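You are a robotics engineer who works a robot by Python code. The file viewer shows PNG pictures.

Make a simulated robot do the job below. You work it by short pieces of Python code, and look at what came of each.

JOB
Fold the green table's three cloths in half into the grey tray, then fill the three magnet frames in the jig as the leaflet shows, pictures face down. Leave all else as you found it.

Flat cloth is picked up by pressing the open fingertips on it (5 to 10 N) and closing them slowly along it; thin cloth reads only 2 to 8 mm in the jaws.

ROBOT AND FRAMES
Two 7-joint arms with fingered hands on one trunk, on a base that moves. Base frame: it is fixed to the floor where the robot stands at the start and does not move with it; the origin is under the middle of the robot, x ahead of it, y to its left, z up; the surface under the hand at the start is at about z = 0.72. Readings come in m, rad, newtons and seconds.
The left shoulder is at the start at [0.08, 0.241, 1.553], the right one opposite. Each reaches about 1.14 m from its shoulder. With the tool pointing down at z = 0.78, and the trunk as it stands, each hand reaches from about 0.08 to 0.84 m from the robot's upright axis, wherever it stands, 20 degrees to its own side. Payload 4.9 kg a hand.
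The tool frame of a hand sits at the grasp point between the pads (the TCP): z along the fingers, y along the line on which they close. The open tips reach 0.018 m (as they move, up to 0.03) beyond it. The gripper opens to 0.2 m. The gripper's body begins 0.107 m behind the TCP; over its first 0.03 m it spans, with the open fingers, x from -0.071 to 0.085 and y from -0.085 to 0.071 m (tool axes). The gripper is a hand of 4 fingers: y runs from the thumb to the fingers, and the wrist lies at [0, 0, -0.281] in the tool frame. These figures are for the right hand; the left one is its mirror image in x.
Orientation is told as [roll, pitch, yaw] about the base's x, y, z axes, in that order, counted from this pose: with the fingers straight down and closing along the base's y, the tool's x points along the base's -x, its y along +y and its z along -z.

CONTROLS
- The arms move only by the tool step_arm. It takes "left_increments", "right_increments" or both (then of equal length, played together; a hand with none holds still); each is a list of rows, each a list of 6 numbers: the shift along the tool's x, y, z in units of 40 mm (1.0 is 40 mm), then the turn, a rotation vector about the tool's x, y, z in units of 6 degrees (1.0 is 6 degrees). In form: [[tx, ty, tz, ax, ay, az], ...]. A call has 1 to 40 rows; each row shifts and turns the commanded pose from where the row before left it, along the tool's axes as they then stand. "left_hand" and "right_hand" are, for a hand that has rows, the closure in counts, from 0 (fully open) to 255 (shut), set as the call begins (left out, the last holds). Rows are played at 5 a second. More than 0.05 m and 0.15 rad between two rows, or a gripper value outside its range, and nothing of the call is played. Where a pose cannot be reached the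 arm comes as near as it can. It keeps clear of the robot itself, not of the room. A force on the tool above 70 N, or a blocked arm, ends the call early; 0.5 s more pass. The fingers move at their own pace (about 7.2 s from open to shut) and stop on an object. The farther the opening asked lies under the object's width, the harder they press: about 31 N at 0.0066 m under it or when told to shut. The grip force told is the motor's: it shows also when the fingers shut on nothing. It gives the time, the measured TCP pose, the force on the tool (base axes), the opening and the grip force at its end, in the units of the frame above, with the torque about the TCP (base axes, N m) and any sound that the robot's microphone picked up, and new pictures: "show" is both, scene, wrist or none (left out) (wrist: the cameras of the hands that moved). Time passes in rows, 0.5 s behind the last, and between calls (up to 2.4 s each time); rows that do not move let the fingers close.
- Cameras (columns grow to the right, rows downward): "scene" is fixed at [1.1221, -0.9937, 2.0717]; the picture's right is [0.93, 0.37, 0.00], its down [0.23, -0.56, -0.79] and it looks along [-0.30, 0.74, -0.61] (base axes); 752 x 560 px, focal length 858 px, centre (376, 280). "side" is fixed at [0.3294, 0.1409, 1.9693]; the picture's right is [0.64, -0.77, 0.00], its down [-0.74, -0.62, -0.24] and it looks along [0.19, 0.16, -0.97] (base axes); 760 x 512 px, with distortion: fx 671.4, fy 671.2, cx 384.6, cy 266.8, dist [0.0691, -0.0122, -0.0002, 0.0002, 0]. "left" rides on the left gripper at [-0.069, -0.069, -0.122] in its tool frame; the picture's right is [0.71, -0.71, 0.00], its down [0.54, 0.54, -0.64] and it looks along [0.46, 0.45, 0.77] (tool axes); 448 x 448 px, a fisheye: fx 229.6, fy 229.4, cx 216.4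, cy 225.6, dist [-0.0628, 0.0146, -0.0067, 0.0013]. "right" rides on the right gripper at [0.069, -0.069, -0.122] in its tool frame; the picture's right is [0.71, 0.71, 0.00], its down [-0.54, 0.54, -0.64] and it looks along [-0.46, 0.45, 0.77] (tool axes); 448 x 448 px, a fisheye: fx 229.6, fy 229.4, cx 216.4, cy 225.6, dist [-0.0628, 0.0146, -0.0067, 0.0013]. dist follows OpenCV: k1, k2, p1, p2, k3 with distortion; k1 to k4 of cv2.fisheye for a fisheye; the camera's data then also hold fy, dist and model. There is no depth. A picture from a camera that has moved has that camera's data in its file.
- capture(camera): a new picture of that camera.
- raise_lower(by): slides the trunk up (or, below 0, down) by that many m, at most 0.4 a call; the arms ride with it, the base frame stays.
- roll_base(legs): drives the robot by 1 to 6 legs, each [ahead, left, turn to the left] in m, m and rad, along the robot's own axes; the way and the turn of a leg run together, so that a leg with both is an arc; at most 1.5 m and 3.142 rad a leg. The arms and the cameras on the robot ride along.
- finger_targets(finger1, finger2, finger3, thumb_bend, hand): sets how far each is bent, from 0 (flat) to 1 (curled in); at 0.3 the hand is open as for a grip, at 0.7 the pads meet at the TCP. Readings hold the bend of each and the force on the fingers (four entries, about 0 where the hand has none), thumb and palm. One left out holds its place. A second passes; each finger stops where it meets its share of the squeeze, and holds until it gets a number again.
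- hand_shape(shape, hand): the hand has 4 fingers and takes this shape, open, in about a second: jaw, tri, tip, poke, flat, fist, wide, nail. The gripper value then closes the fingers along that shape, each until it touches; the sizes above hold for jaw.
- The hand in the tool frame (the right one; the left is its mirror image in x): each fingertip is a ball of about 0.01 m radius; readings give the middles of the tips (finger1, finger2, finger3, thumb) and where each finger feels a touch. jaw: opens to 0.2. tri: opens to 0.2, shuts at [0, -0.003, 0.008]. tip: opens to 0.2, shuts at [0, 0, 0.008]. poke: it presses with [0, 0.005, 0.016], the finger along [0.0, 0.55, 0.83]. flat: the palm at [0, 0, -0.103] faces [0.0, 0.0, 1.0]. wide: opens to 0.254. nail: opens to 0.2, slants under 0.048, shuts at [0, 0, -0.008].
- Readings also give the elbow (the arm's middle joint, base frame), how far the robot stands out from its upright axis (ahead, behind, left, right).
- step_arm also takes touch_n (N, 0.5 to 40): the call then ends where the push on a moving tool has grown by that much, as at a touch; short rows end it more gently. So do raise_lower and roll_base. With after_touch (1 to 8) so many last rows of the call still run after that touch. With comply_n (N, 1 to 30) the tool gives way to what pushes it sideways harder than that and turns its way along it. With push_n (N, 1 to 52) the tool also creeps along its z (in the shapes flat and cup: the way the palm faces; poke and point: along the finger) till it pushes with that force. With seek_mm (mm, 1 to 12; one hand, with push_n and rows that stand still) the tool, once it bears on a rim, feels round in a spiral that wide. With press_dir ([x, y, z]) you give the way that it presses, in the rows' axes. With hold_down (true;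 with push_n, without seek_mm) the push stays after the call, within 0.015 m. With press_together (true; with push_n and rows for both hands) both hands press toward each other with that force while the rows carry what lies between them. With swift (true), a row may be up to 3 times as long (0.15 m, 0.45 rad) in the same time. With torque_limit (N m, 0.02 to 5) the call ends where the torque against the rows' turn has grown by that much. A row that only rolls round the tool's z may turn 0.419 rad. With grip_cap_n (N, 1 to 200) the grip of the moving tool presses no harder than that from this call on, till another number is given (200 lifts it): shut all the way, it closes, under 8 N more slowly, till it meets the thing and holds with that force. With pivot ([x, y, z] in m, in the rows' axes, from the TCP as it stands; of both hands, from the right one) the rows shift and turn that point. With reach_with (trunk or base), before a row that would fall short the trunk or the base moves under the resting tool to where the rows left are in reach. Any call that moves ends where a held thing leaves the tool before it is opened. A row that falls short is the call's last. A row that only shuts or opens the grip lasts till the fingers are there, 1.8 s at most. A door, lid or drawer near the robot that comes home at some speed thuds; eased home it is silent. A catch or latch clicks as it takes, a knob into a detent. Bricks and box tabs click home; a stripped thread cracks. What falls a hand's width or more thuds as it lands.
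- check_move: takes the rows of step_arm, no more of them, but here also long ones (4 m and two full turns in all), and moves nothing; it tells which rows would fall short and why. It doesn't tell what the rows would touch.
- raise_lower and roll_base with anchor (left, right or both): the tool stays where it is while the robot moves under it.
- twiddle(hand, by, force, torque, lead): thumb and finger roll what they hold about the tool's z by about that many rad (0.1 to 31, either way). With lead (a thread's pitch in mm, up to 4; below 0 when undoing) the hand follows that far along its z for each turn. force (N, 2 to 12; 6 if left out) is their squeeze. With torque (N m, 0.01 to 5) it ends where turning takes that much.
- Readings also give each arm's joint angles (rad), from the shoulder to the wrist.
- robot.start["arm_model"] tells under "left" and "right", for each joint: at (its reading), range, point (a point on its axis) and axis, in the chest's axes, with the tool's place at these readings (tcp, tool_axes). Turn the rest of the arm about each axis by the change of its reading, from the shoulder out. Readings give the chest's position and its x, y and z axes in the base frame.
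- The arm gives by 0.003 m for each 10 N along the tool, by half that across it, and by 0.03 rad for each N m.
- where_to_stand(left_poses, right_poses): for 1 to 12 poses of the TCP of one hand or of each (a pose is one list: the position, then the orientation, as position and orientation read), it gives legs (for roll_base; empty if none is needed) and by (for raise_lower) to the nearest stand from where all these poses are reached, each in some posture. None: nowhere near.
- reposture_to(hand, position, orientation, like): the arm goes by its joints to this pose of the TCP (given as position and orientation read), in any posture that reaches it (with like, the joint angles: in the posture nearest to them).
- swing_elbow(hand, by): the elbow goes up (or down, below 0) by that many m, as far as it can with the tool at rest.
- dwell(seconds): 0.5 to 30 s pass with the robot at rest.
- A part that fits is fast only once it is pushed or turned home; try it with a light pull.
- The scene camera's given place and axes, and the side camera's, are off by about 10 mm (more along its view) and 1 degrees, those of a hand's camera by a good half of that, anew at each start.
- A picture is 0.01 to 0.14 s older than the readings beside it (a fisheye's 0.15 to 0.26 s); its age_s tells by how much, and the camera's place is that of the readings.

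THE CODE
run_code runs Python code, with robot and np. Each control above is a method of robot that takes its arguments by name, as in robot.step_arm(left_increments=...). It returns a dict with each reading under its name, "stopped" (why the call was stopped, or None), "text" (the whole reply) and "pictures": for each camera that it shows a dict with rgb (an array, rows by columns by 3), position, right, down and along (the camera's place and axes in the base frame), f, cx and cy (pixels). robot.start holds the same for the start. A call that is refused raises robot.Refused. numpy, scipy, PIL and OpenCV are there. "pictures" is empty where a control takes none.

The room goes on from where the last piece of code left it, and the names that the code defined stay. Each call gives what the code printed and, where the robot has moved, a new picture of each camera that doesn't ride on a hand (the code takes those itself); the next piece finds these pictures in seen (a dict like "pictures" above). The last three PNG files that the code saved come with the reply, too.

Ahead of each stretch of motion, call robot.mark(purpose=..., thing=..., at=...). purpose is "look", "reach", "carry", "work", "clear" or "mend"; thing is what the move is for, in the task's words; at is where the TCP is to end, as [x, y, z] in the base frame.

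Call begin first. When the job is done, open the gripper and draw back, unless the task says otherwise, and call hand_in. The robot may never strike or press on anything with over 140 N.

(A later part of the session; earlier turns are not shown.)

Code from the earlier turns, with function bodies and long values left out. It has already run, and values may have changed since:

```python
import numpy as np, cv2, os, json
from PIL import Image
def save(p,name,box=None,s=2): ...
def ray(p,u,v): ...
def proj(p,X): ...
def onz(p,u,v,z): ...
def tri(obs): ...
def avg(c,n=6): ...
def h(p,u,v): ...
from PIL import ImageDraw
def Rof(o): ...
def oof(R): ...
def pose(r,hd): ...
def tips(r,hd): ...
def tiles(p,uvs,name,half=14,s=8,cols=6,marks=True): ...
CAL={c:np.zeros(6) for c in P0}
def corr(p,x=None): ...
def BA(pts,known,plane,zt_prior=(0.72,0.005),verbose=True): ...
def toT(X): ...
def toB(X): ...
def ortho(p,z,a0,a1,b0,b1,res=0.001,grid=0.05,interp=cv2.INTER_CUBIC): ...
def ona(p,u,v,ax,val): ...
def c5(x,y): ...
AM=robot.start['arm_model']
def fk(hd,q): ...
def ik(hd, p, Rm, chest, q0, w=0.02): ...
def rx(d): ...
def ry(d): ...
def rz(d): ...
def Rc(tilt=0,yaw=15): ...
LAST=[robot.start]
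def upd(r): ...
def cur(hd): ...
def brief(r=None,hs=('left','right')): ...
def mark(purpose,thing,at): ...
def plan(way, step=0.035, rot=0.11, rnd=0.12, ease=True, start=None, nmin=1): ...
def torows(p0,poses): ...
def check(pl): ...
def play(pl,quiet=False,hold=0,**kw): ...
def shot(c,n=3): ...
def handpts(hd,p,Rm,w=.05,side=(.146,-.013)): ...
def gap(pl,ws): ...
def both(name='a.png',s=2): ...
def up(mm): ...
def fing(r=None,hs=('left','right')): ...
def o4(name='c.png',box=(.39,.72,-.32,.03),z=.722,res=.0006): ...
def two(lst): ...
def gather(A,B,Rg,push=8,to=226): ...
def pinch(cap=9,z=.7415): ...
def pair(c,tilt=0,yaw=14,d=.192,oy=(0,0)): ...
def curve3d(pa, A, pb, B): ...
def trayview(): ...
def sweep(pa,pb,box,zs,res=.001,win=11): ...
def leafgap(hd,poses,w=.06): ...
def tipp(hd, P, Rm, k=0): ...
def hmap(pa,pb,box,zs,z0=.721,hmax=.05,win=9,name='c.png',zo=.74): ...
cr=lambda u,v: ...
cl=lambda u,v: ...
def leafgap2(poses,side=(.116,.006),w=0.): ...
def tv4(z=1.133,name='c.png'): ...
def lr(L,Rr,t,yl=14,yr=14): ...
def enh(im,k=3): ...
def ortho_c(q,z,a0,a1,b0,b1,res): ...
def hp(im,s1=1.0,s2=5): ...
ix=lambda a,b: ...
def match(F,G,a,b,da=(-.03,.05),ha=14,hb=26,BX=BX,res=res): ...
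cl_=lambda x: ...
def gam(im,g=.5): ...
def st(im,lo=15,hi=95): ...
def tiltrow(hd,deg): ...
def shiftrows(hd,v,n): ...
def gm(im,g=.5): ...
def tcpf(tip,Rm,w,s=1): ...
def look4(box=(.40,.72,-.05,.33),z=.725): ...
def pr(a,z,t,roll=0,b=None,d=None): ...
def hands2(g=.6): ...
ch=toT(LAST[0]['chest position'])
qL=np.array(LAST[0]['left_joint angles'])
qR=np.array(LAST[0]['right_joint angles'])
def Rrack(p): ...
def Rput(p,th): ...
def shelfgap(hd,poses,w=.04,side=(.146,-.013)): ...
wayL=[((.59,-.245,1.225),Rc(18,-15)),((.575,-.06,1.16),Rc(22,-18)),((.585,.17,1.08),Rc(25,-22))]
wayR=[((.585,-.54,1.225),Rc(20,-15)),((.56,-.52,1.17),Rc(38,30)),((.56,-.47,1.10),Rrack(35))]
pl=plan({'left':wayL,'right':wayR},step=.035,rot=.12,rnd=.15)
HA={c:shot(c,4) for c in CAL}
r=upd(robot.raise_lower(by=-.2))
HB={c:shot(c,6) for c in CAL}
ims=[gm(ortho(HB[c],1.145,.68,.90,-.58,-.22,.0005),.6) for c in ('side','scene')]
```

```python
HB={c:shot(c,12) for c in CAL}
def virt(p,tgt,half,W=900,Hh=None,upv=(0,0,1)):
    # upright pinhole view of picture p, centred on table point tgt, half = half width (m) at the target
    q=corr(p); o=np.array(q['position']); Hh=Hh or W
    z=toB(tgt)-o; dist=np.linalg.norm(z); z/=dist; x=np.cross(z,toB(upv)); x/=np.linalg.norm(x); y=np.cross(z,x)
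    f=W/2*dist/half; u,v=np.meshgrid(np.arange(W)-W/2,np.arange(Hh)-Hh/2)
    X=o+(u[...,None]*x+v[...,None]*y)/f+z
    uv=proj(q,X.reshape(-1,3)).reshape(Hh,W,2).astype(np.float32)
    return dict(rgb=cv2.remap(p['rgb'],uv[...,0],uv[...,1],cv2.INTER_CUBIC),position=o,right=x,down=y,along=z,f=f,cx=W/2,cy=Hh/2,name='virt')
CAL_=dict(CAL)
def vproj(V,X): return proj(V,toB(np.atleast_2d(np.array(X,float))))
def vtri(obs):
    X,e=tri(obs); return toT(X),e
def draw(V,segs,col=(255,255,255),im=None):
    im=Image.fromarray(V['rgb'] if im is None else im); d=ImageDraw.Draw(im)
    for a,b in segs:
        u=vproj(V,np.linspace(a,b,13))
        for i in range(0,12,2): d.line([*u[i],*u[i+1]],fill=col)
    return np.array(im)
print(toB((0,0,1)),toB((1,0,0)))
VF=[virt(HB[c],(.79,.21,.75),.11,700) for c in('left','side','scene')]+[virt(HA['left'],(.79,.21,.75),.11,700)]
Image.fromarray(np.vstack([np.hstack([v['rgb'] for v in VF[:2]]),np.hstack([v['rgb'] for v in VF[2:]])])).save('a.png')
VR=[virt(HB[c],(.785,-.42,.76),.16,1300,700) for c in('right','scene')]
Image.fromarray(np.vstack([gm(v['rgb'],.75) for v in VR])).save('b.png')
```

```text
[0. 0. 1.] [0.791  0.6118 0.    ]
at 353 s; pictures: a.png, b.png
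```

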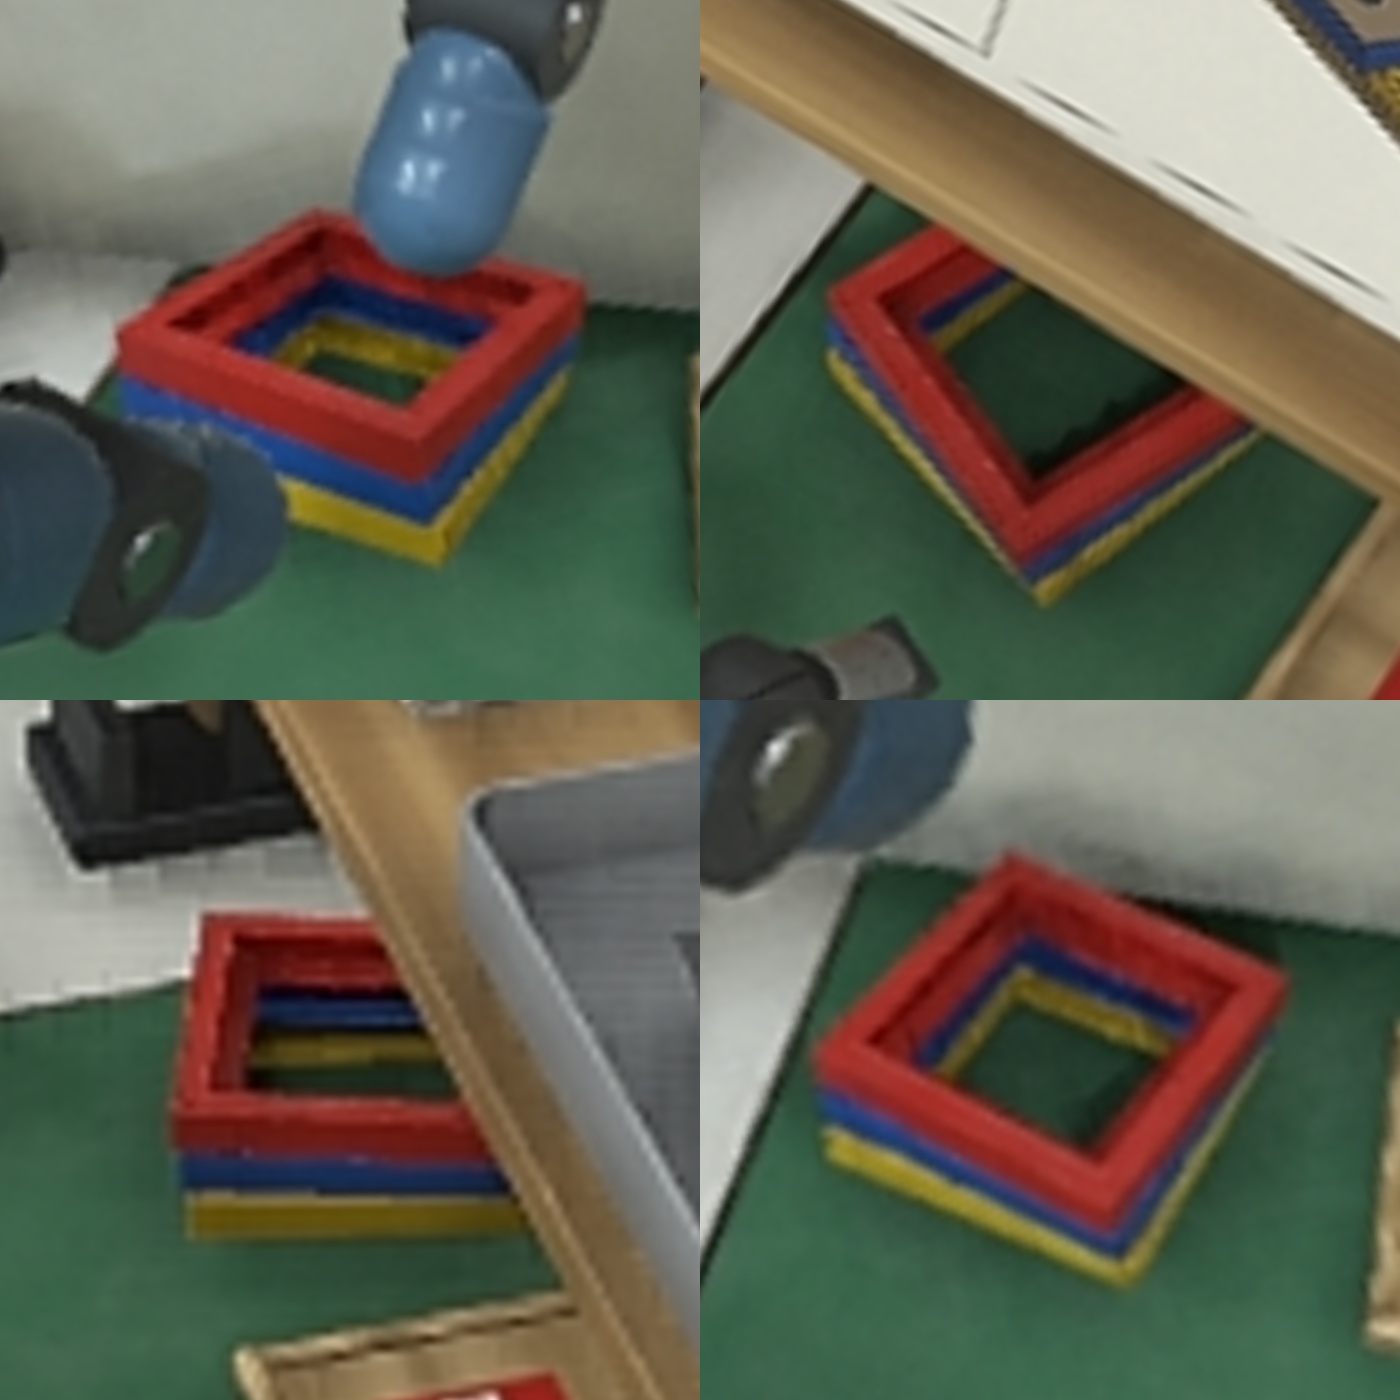

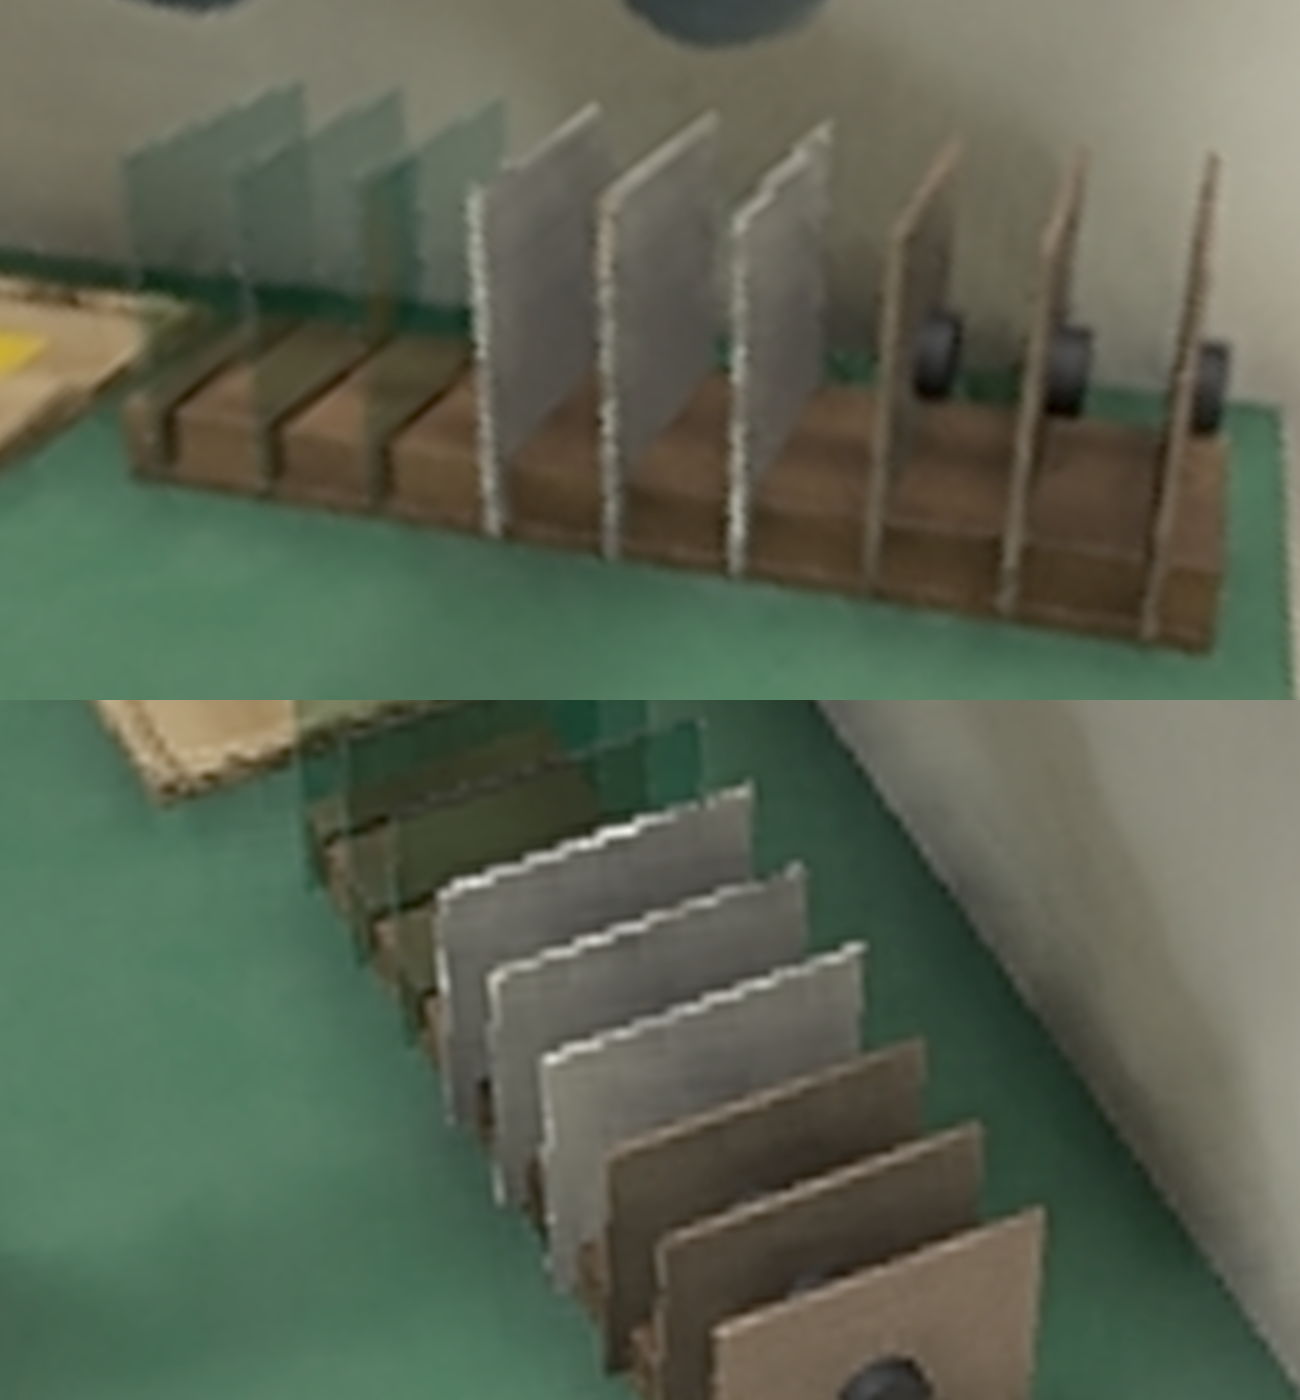

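```python
VL,VS,VC,VA=VF
for nm,obs in dict(L=[(VL,118,330),(VA,113,352),(VS,128,290),(VC,205,215)],N=[(VL,418,437),(VA,412,500),(VS,318,558),(VC,172,405)],R=[(VL,585,285),(VA,588,275)],F=[(VL,320,210),(VA,312,152)],
  iL=[(VL,165,322),(VA,152,342)],iN=[(VL,408,405),(VA,402,466)],iR=[(VL,535,290),(VA,540,283)],yb=[(VL,442,565),(VA,428,590),(VS,345,603),(VC,188,537)]).items():
    print(nm,*vtri(obs), vtri(obs[:2])[0])
VRr,VRc=VR
for nm,obs in dict(b3n=[(VRr,1190,270),(VRc,716,630)],b3f=[(VRr,1215,152),(VRc,1045,510)],b2n=[(VRr,1050,240),(VRc,660,540)],b2f=[(VRr,1082,146),(VRc,982,422)],b1n=[(VRr,900,228),(VRc,607,458)],b1f=[(VRr,957,135),(VRc,922,340)],
   p3n=[(VRr,738,215),(VRc,543,358)],p3f=[(VRr,828,122),(VRc,865,243)],p2n=[(VRr,607,200),(VRc,490,275)],p2f=[(VRr,715,113),(VRc,803,165)],p1n=[(VRr,473,190),(VRc,440,192)],p1f=[(VRr,597,104),(VRc,752,85)],p1b=[(VRr,495,537),(VRc,450,425)],p3b=[(VRr,738,576),(VRc,553,590)],
   g3n=[(VRr,357,178),(VRc,392,120)],g3f=[(VRr,502,100),(VRc,702,18)],g2n=[(VRr,236,172),(VRc,345,42)]).items():
    print(nm,*vtri(obs))
```

```text
L [0.7623 0.2758 0.7643] [0.001, 0.0017, 0.0006, 0.0014] [0.7627 0.2764 0.7647]
N [0.7229 0.1771 0.7676] [0.0009, 0.0026, 0.0027, 0.0004] [0.7286 0.1789 0.7633]
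R [0.8262 0.1402 0.762 ] [0.0003, 0.0003] [0.8262 0.1402 0.762 ]
F [0.8623 0.2374 0.763 ] [0.001, 0.001] [0.8623 0.2374 0.763 ]
iL [0.7687 0.2647 0.7655] [0.0022, 0.0022] [0.7687 0.2647 0.7655]
iN [0.7365 0.1832 0.7677] [0.0004, 0.0004] [0.7365 0.1832 0.7677]
iR [0.8198 0.1552 0.7618] [0.0002, 0.0002] [0.8198 0.1552 0.7618]
yb [0.7271 0.1709 0.7207] [0.0012, 0.0018, 0.0017, 0.0018] [0.7246 0.1713 0.7242]
b3n [ 0.7424 -0.5434  0.8089] [0.0002, 0.0002]
b3f [ 0.8262 -0.546   0.8105] [0.0005, 0.0005]
b2n [ 0.7412 -0.5165  0.8127] [0.0001, 0.0001]
b2f [ 0.8258 -0.5153  0.8097] [0.0008, 0.0008]
b1n [ 0.7414 -0.4873  0.8118] [0.0006, 0.0006]
b1f [ 0.825  -0.4858  0.8098] [0.0004, 0.0004]
p3n [ 0.741  -0.4532  0.8117] [0.0001, 0.0001]
p3f [ 0.8267 -0.4529  0.8103] [0.0008, 0.0008]
p2n [ 0.7406 -0.4245  0.8125] [0.0003, 0.0003]
p2f [ 0.8245 -0.424   0.8108] [0.0009, 0.0009]
p1n [ 0.7416 -0.3935  0.8114] [0.0001, 0.0001]
p1f [ 0.826  -0.3924  0.8097] [0.0, 0.0]
p1b [ 0.7418 -0.395   0.7267] [0.0007, 0.0007]
p3b [ 0.7422 -0.4543  0.7263] [0.0005, 0.0005]
g3n [ 0.741  -0.3663  0.8115] [0.0002, 0.0002]
g3f [ 0.8253 -0.3659  0.809 ] [0.0001, 0.0001]
g2n [ 0.7421 -0.3354  0.8097] [0.0003, 0.0003]
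at 353 s; pictures: none, as the robot has not moved
```

```python
V1=virt(HB['right'],(.8,-.2,1.08),.45,1200,700); V2=virt(HB['left'],(.85,.25,1.0),.3,1200,700)
Image.fromarray(np.vstack([gm(V1['rgb'],.7),gm(V2['rgb'],.7)])).save('a.png')
ims=[ortho(p,.73,.69,.90,-.30,.13,.0003) for p in (HB['left'],HA['left'])]
Image.fromarray(np.vstack(ims)).save('b.png')
ims=[ortho(p,.73,.69,.90,-.30,.13,.0003) for p in (HB['side'],HB['scene'])]
Image.fromarray(np.vstack(ims)).save('c.png')
```

```text
at 353 s; pictures: a.png, b.png, c.png
```

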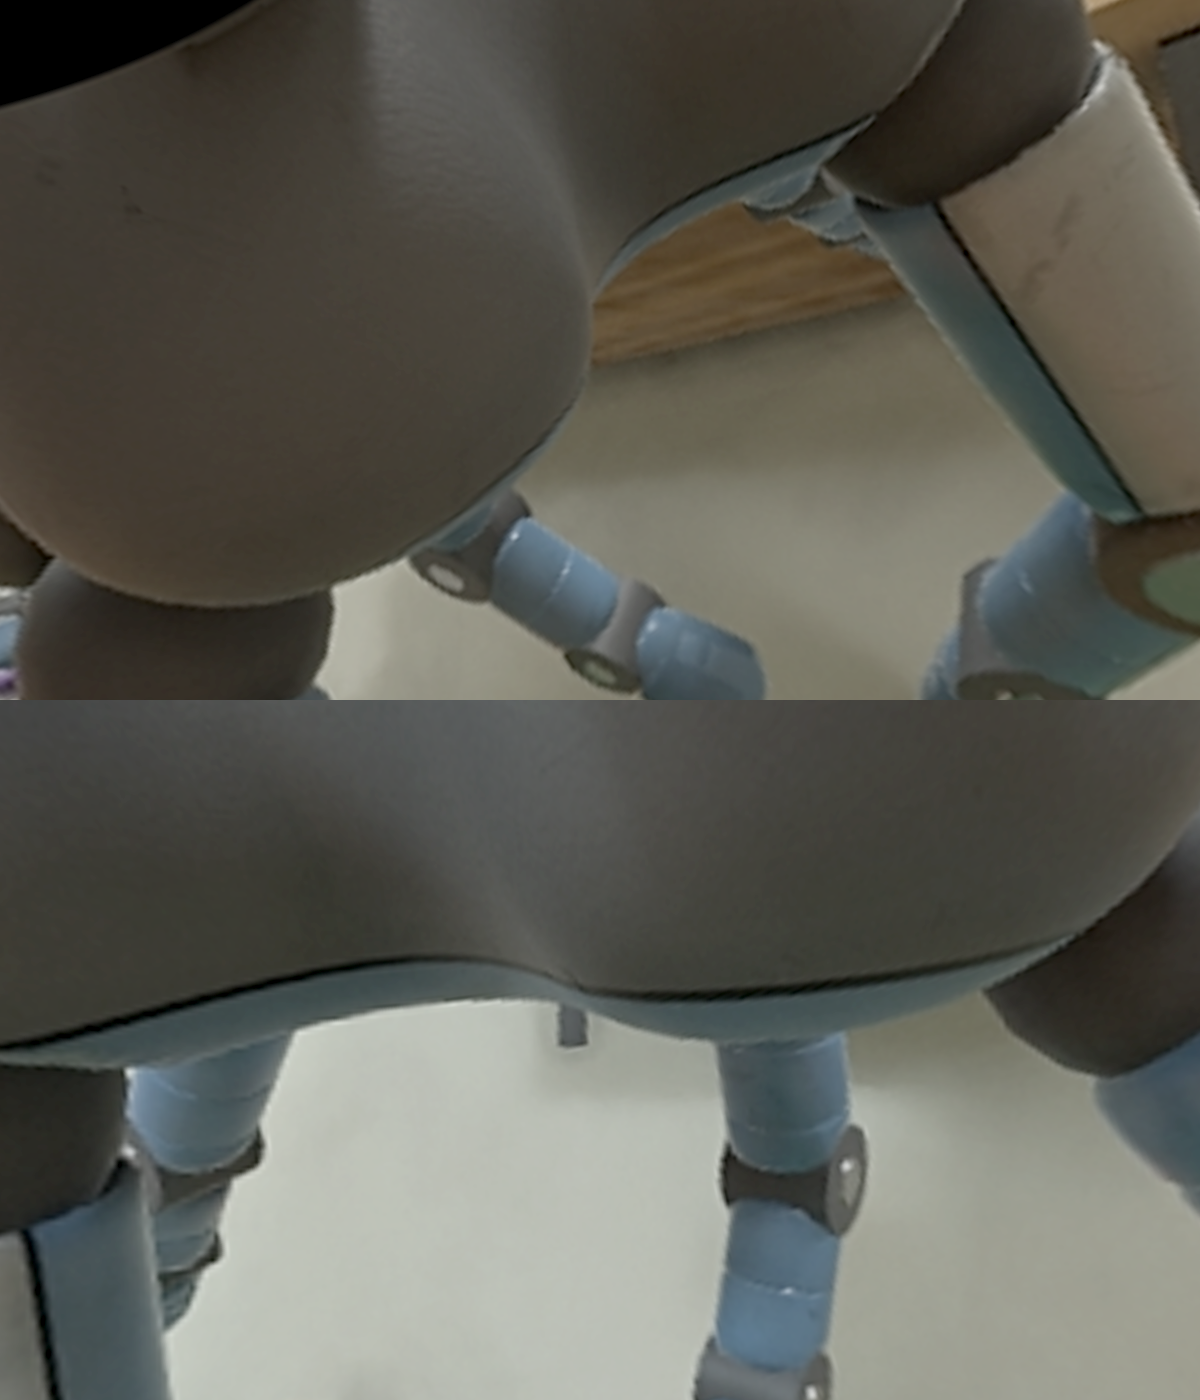

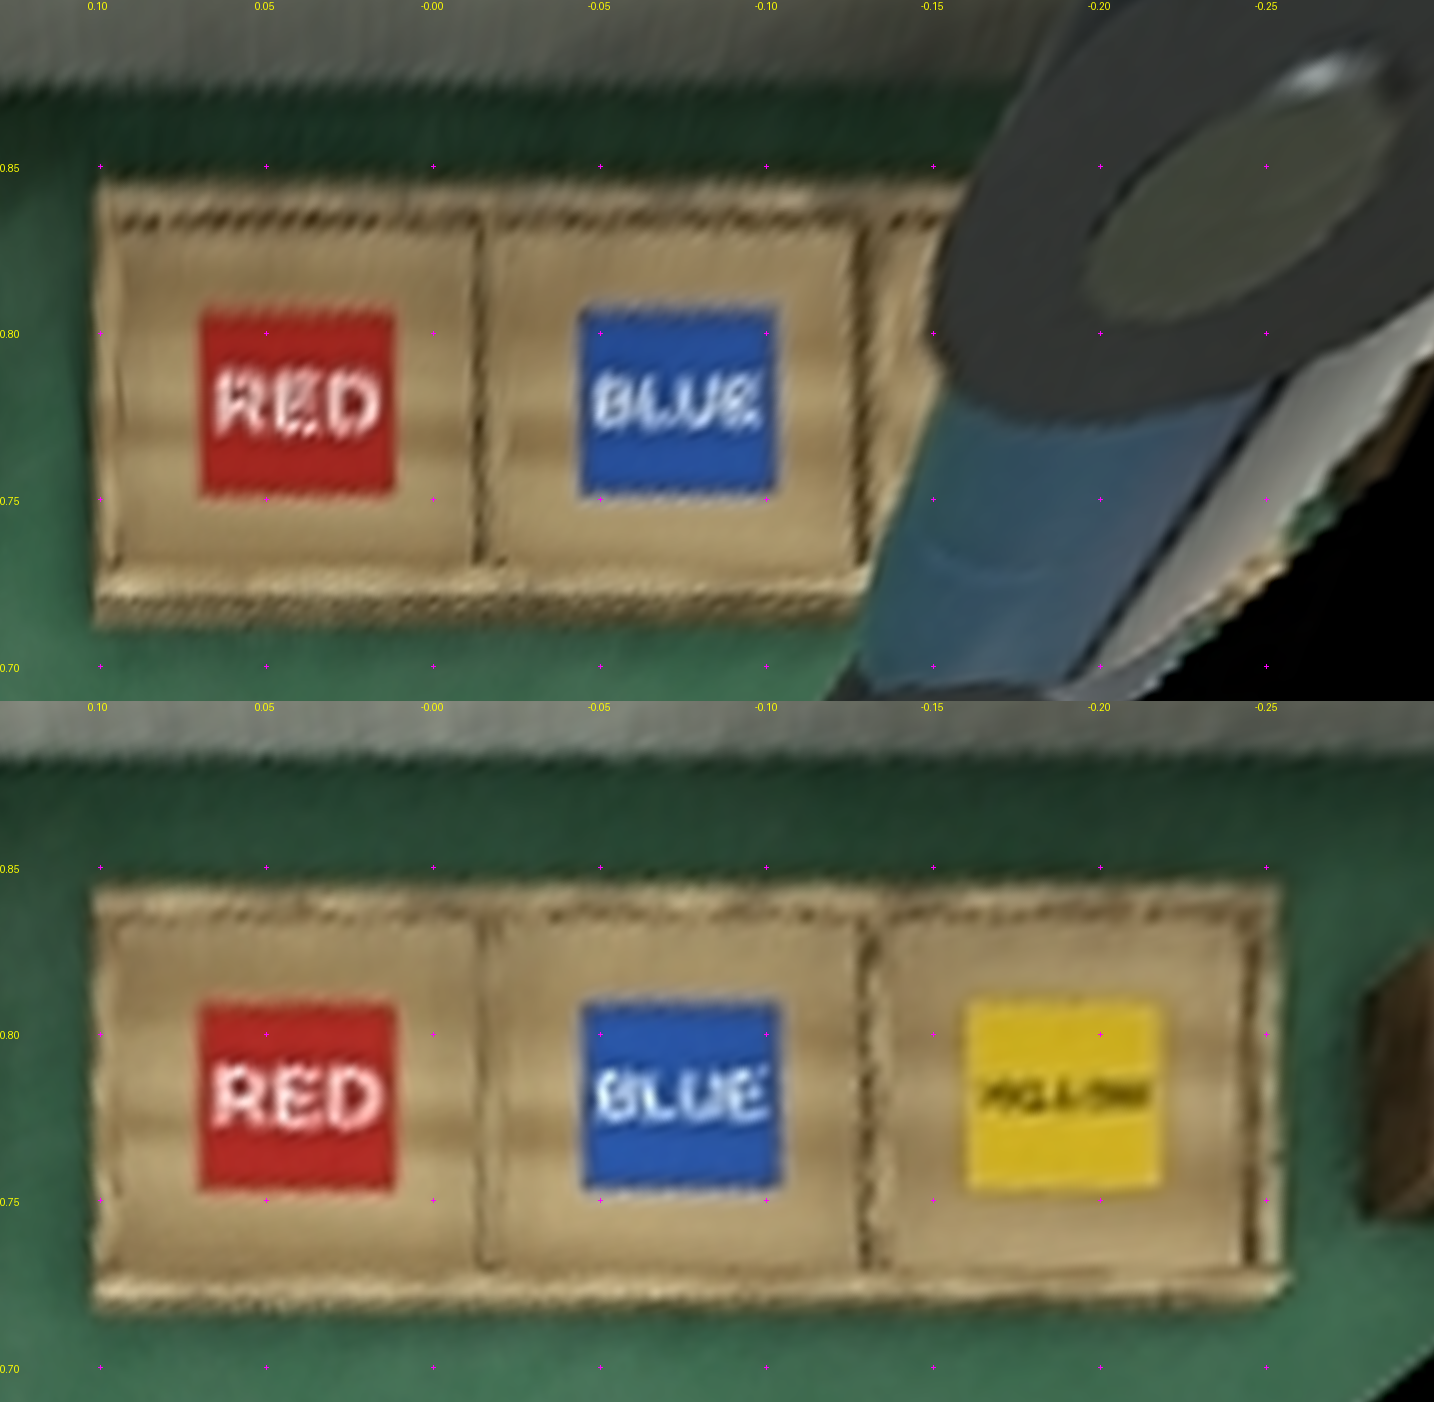

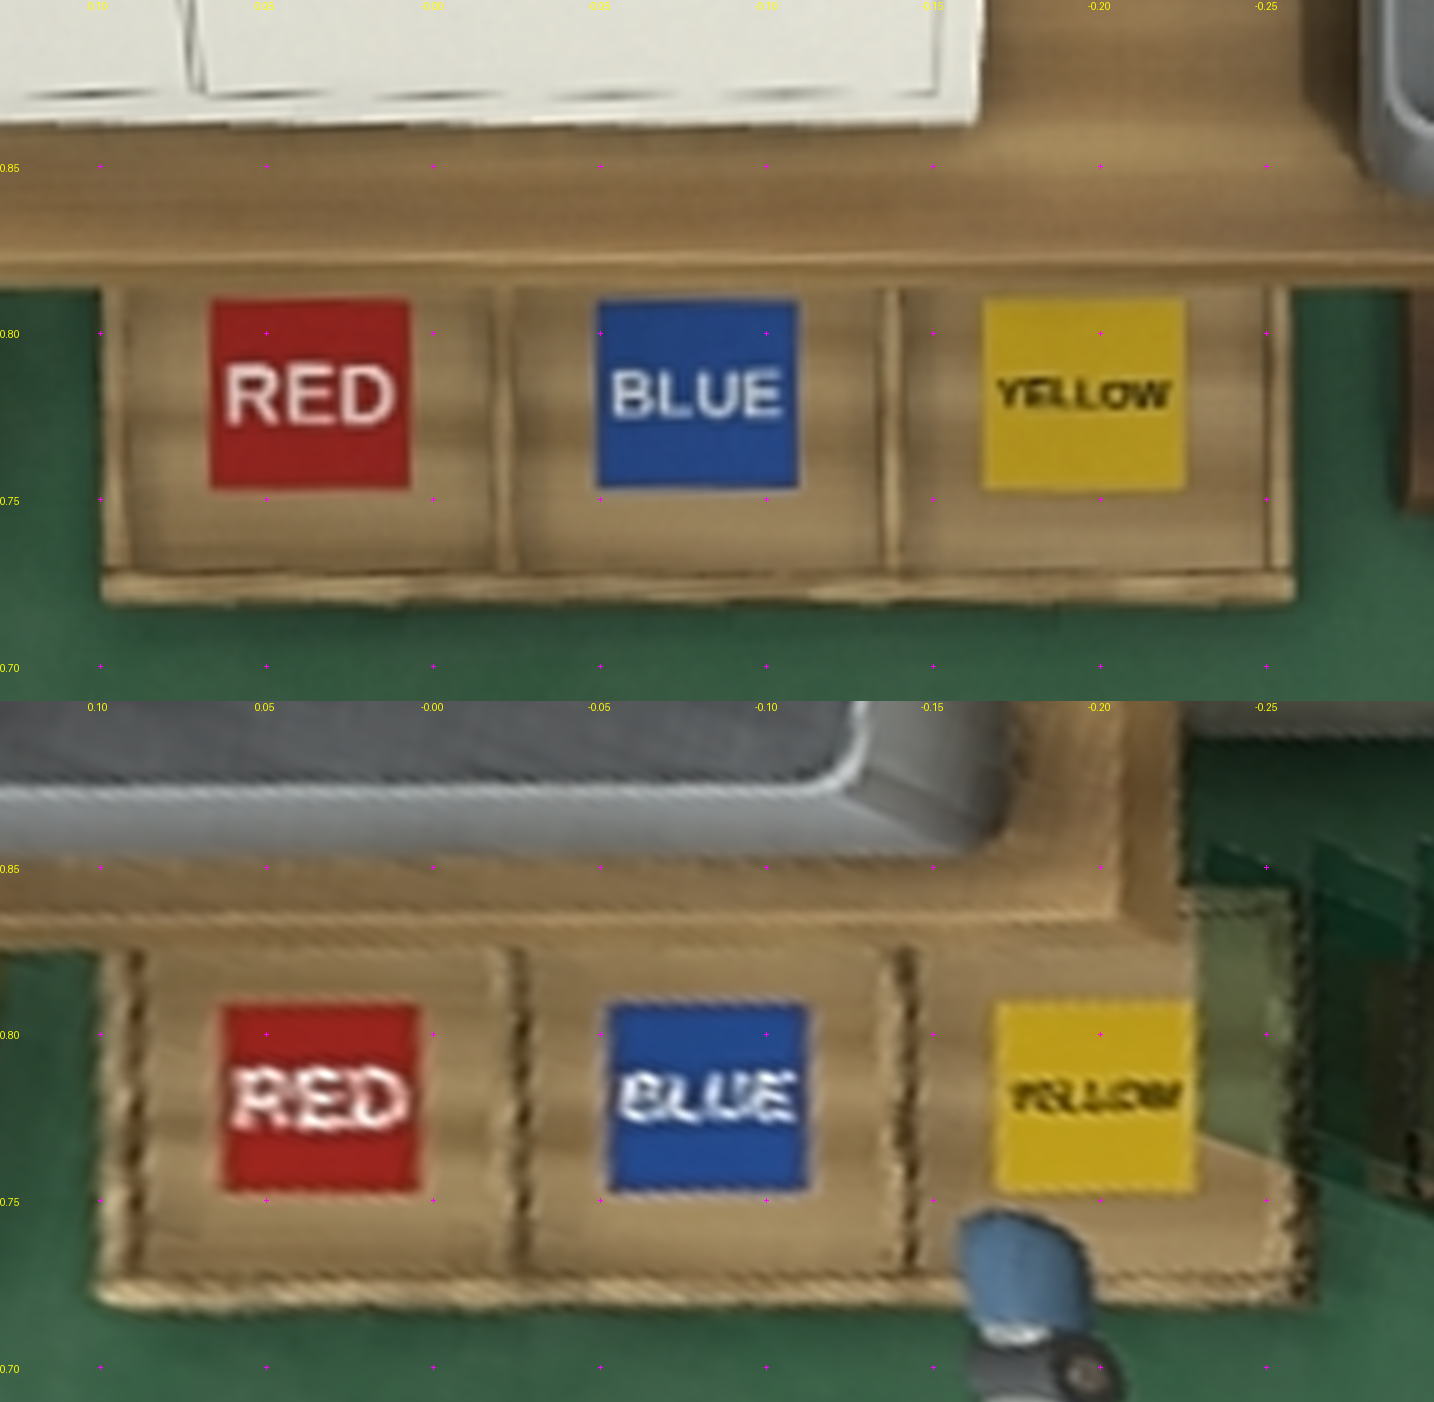

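```python
def RF(tilt,yaw=0): return rz(yaw)@Rc(tilt,-45)
def wristgap(poses):
    W=np.array([p+Rm@[0,0,-.281] for p,Rm in poses]); return (np.hypot(np.maximum(0,.674-W[:,0]),np.maximum(0,1.106-W[:,2]))-.047).round(3)
pre=np.array([.712,.238,.800])
pl=plan({'left':[((.66,.215,.835),RF(27,-10)),(pre,RF(24,-20.4))]},step=.008,rot=.035,rnd=.25)
print(len(pl['left'][0]),wristgap(pl['left'][1]))
for p_,R_ in pl['left'][1][::4]:
    print(p_.round(3),[ (p_+R_@np.array(t)).round(3) for t in ([.08,0,.008],[0,.08,.008])])
check(pl)
print(vtri([(VS,0,0),(VC,0,0)])[0] if 0 else '')
# tape dispenser's near right corner
print(ona(HB['side'],158,212,2,.722),ona(HB['side'],161,180,2,.73))
```

```text
27 [0.159 0.156 0.152 0.148 0.144 0.14  0.137 0.133 0.129 0.125 0.121 0.116 0.112 0.108 0.104 0.1   0.095 0.089 0.083 0.077 0.07  0.063 0.056 0.05  0.044 0.04
 0.038]
[0.587 0.172 0.88 ] [array([0.618, 0.246, 0.885]), array([0.657, 0.141, 0.904])]
[0.604 0.182 0.869] [array([0.644, 0.251, 0.878]), array([0.67 , 0.142, 0.893])]
[0.622 0.193 0.858] [array([0.67 , 0.256, 0.87 ]), array([0.681, 0.144, 0.881])]
[0.64  0.203 0.847] [array([0.695, 0.259, 0.863]), array([0.692, 0.146, 0.868])]
[0.658 0.213 0.836] [array([0.72 , 0.261, 0.854]), array([0.703, 0.15 , 0.855])]
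[0.68  0.224 0.821] [array([0.747, 0.266, 0.839]), array([0.719, 0.156, 0.839])]
[0.704 0.235 0.805] [array([0.775, 0.27 , 0.821]), array([0.738, 0.163, 0.821])]
CHECK 27 every row is in reach
left fingertips at the last pose, as now bent (base frame): [[0.354, 0.495, 0.769], [0.443, 0.612, 0.799], [0.473, 0.748, 0.853], [0.399, 0.638, 0.784]]

[0.7538 0.3655 0.722 ] [0.8169 0.3644 0.73  ]
at 353 s; pictures: scene, side
```

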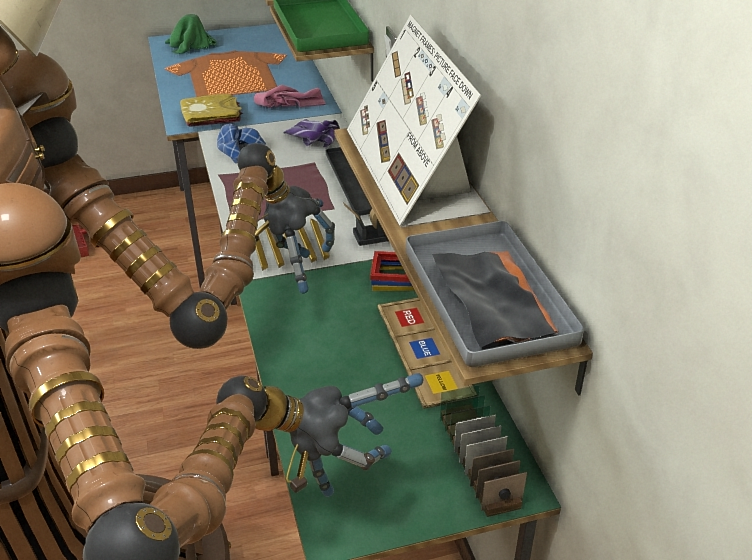

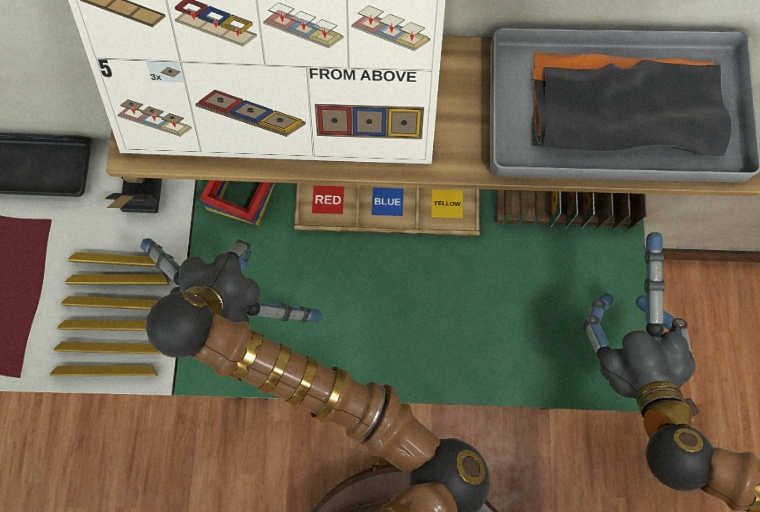

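```python
mark('reach','red frame',pre)
r=upd(robot.hand_shape(shape='jaw',hand='left')); fing(r,['left'])
pl=plan({'left':[((.66,.215,.835),RF(27,-10)),(pre,RF(24,-20.4))]},step=.008,rot=.035,rnd=.25)
r=play(pl,left_hand=204); fing(r,['left'])
HC={c:shot(c,10) for c in('left',)}
RC=LAST[0]
save(HC['left'],'b.png',s=2.5)
V=virt(HC['left'],(.78,.21,.755),.10,1100,900); save(V,'a.png',s=1)
```

```text
left ff [0.0, 0.0, 0.0, 0.1, 0.0, 0.0] tips [[-0.1103, -0.0002, 0.0076], [0.0, 0.1077, 0.0087], [0.1105, -0.0003, 0.0077], [0.0008, -0.1098, 0.0088]]
t 359.9 stopped: None
  left p [0.7119 0.2371 0.8002] z [ 0.381 -0.135 -0.915] y [ 0.359 -0.89   0.281] F [ 0.1 -0.8  1.6] w 0.041 g 0.0 elb [ 0.35 -0.04  0.97] q [-0.54  0.78  1.33  1.73 -0.38 -1.72 -2.02]
  >> left joints allow a turn about the tool's z of: [1.396, -5.934]
   left ff [0.0, 0.0, 0.0, 0.1, 0.1, 0.0] tips [[-0.0288, 0.0002, 0.0072], [-0.0006, 0.0298, 0.0079], [0.0289, -0.0001, 0.0081], [0.0, -0.0307, 0.008]]
at 360 s; pictures: scene, side, b.png, a.png
```

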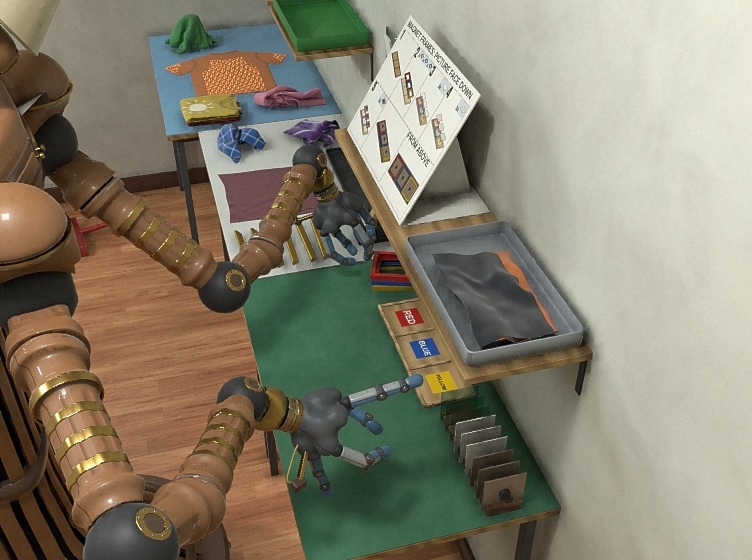

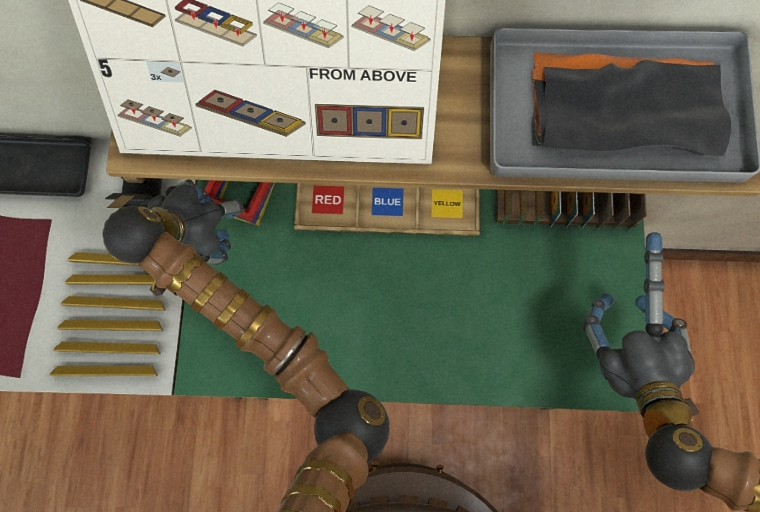

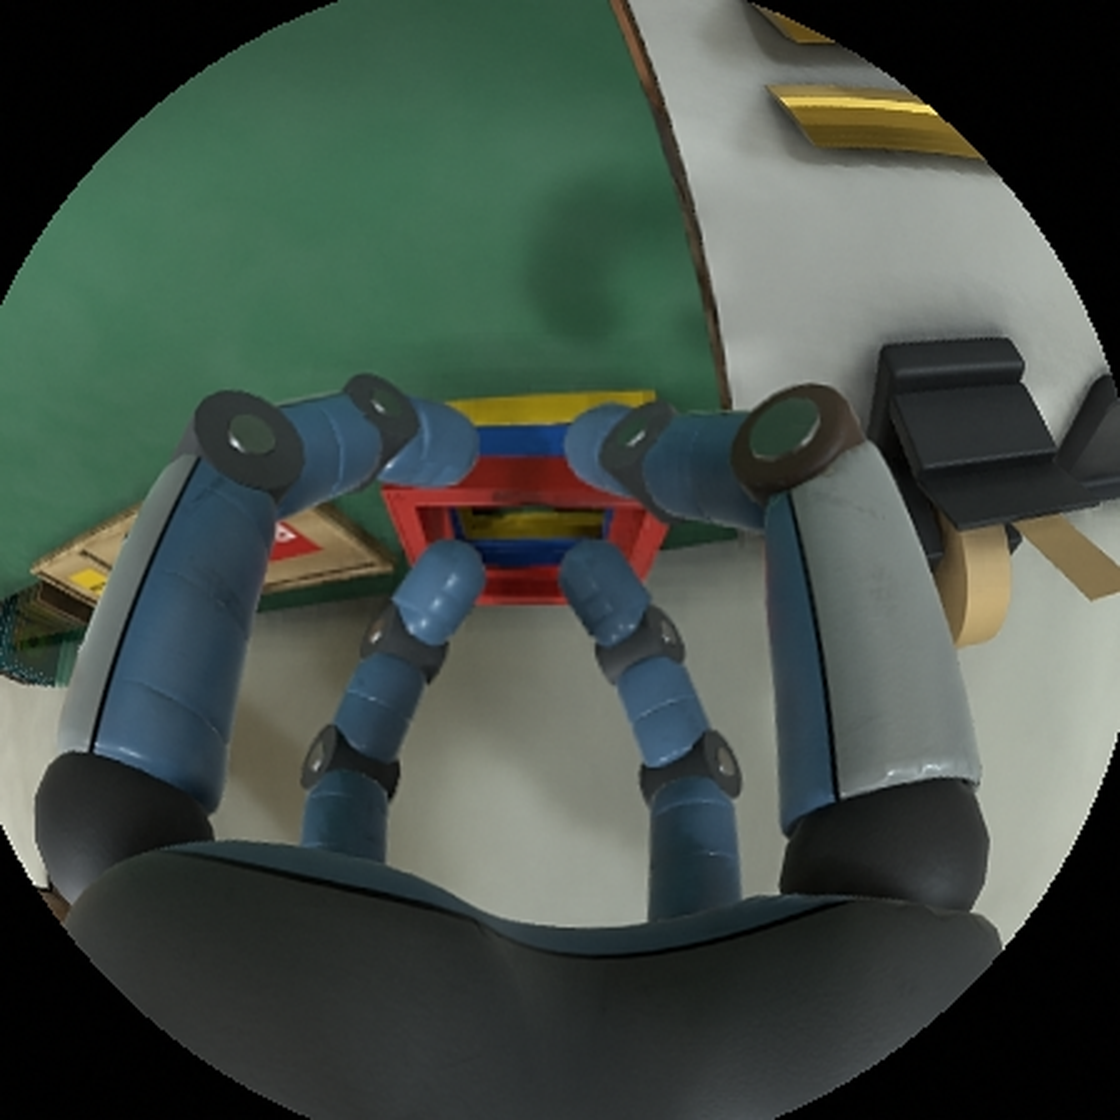

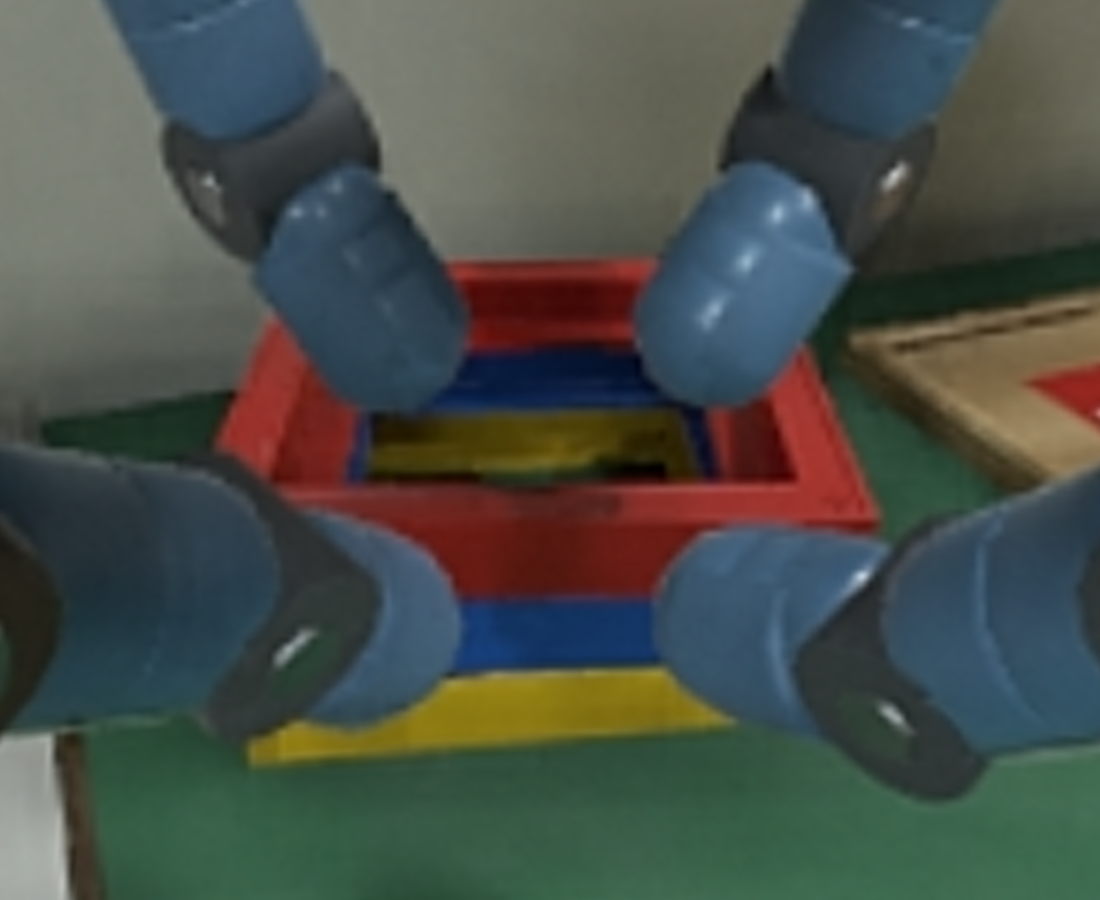

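```python
print(CAL)
def tipsT(r,hd):
    p,Rm=pose(r,hd); return toT(np.array(r[hd+'_fingertips'])@Rm.T+p)
def circ(V,c,rad=.01,n=48):
    o=toT(np.array(V['position'])); d=c-o; D=np.linalg.norm(d); d/=D; x=np.cross(d,[0.1,0.2,1]); x/=np.linalg.norm(x); y=np.cross(d,x)
    t=np.linspace(0,2*np.pi,n); rr=rad/np.sqrt(1-(rad/D)**2)
    return c+rr*(np.cos(t)[:,None]*x+np.sin(t)[:,None]*y)
def dots(V,Xs,im=None,col=(255,255,255)):
    im=Image.fromarray(V['rgb'] if im is None else im); d=ImageDraw.Draw(im)
    for u,v in vproj(V,Xs): d.ellipse([u-1,v-1,u+1,v+1],fill=col)
    return np.array(im)
def sq(c,yaw,h,z,h2=None):
    h2=h2 or h
    return [np.r_[np.array(c[:2])+(rz(yaw)@[sa*h,sb*h2,0])[:2],z] for sa,sb in((-1,1),(-1,-1),(1,-1),(1,1))]
def loop(P): return [(P[i],P[(i+1)%4]) for i in range(4)]
im=V['rgb']
for c in tipsT(RC,'left'): im=dots(V,circ(V,c),im)
im=draw(V,loop(sq((.794,.208),-20.4,.053,.763))+loop(sq((.794,.208),-20.4,.043,.763)),im=im,col=(255,255,0))
save(im,'a.png',s=1)
```

```text
{'scene': array([-0.0013,  0.005 , -0.003 , -0.004 , -0.0036,  0.0017]), 'side': array([ 0.0029, -0.001 , -0.0023, -0.0075, -0.0022,  0.0035]), 'left': array([ 0.0051,  0.005 ,  0.0068, -0.0044,  0.0048, -0.0083]), 'right': array([-0.002 ,  0.0069, -0.0066, -0.0074,  0.0062,  0.0004])}
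at 360 s; pictures: a.png
```

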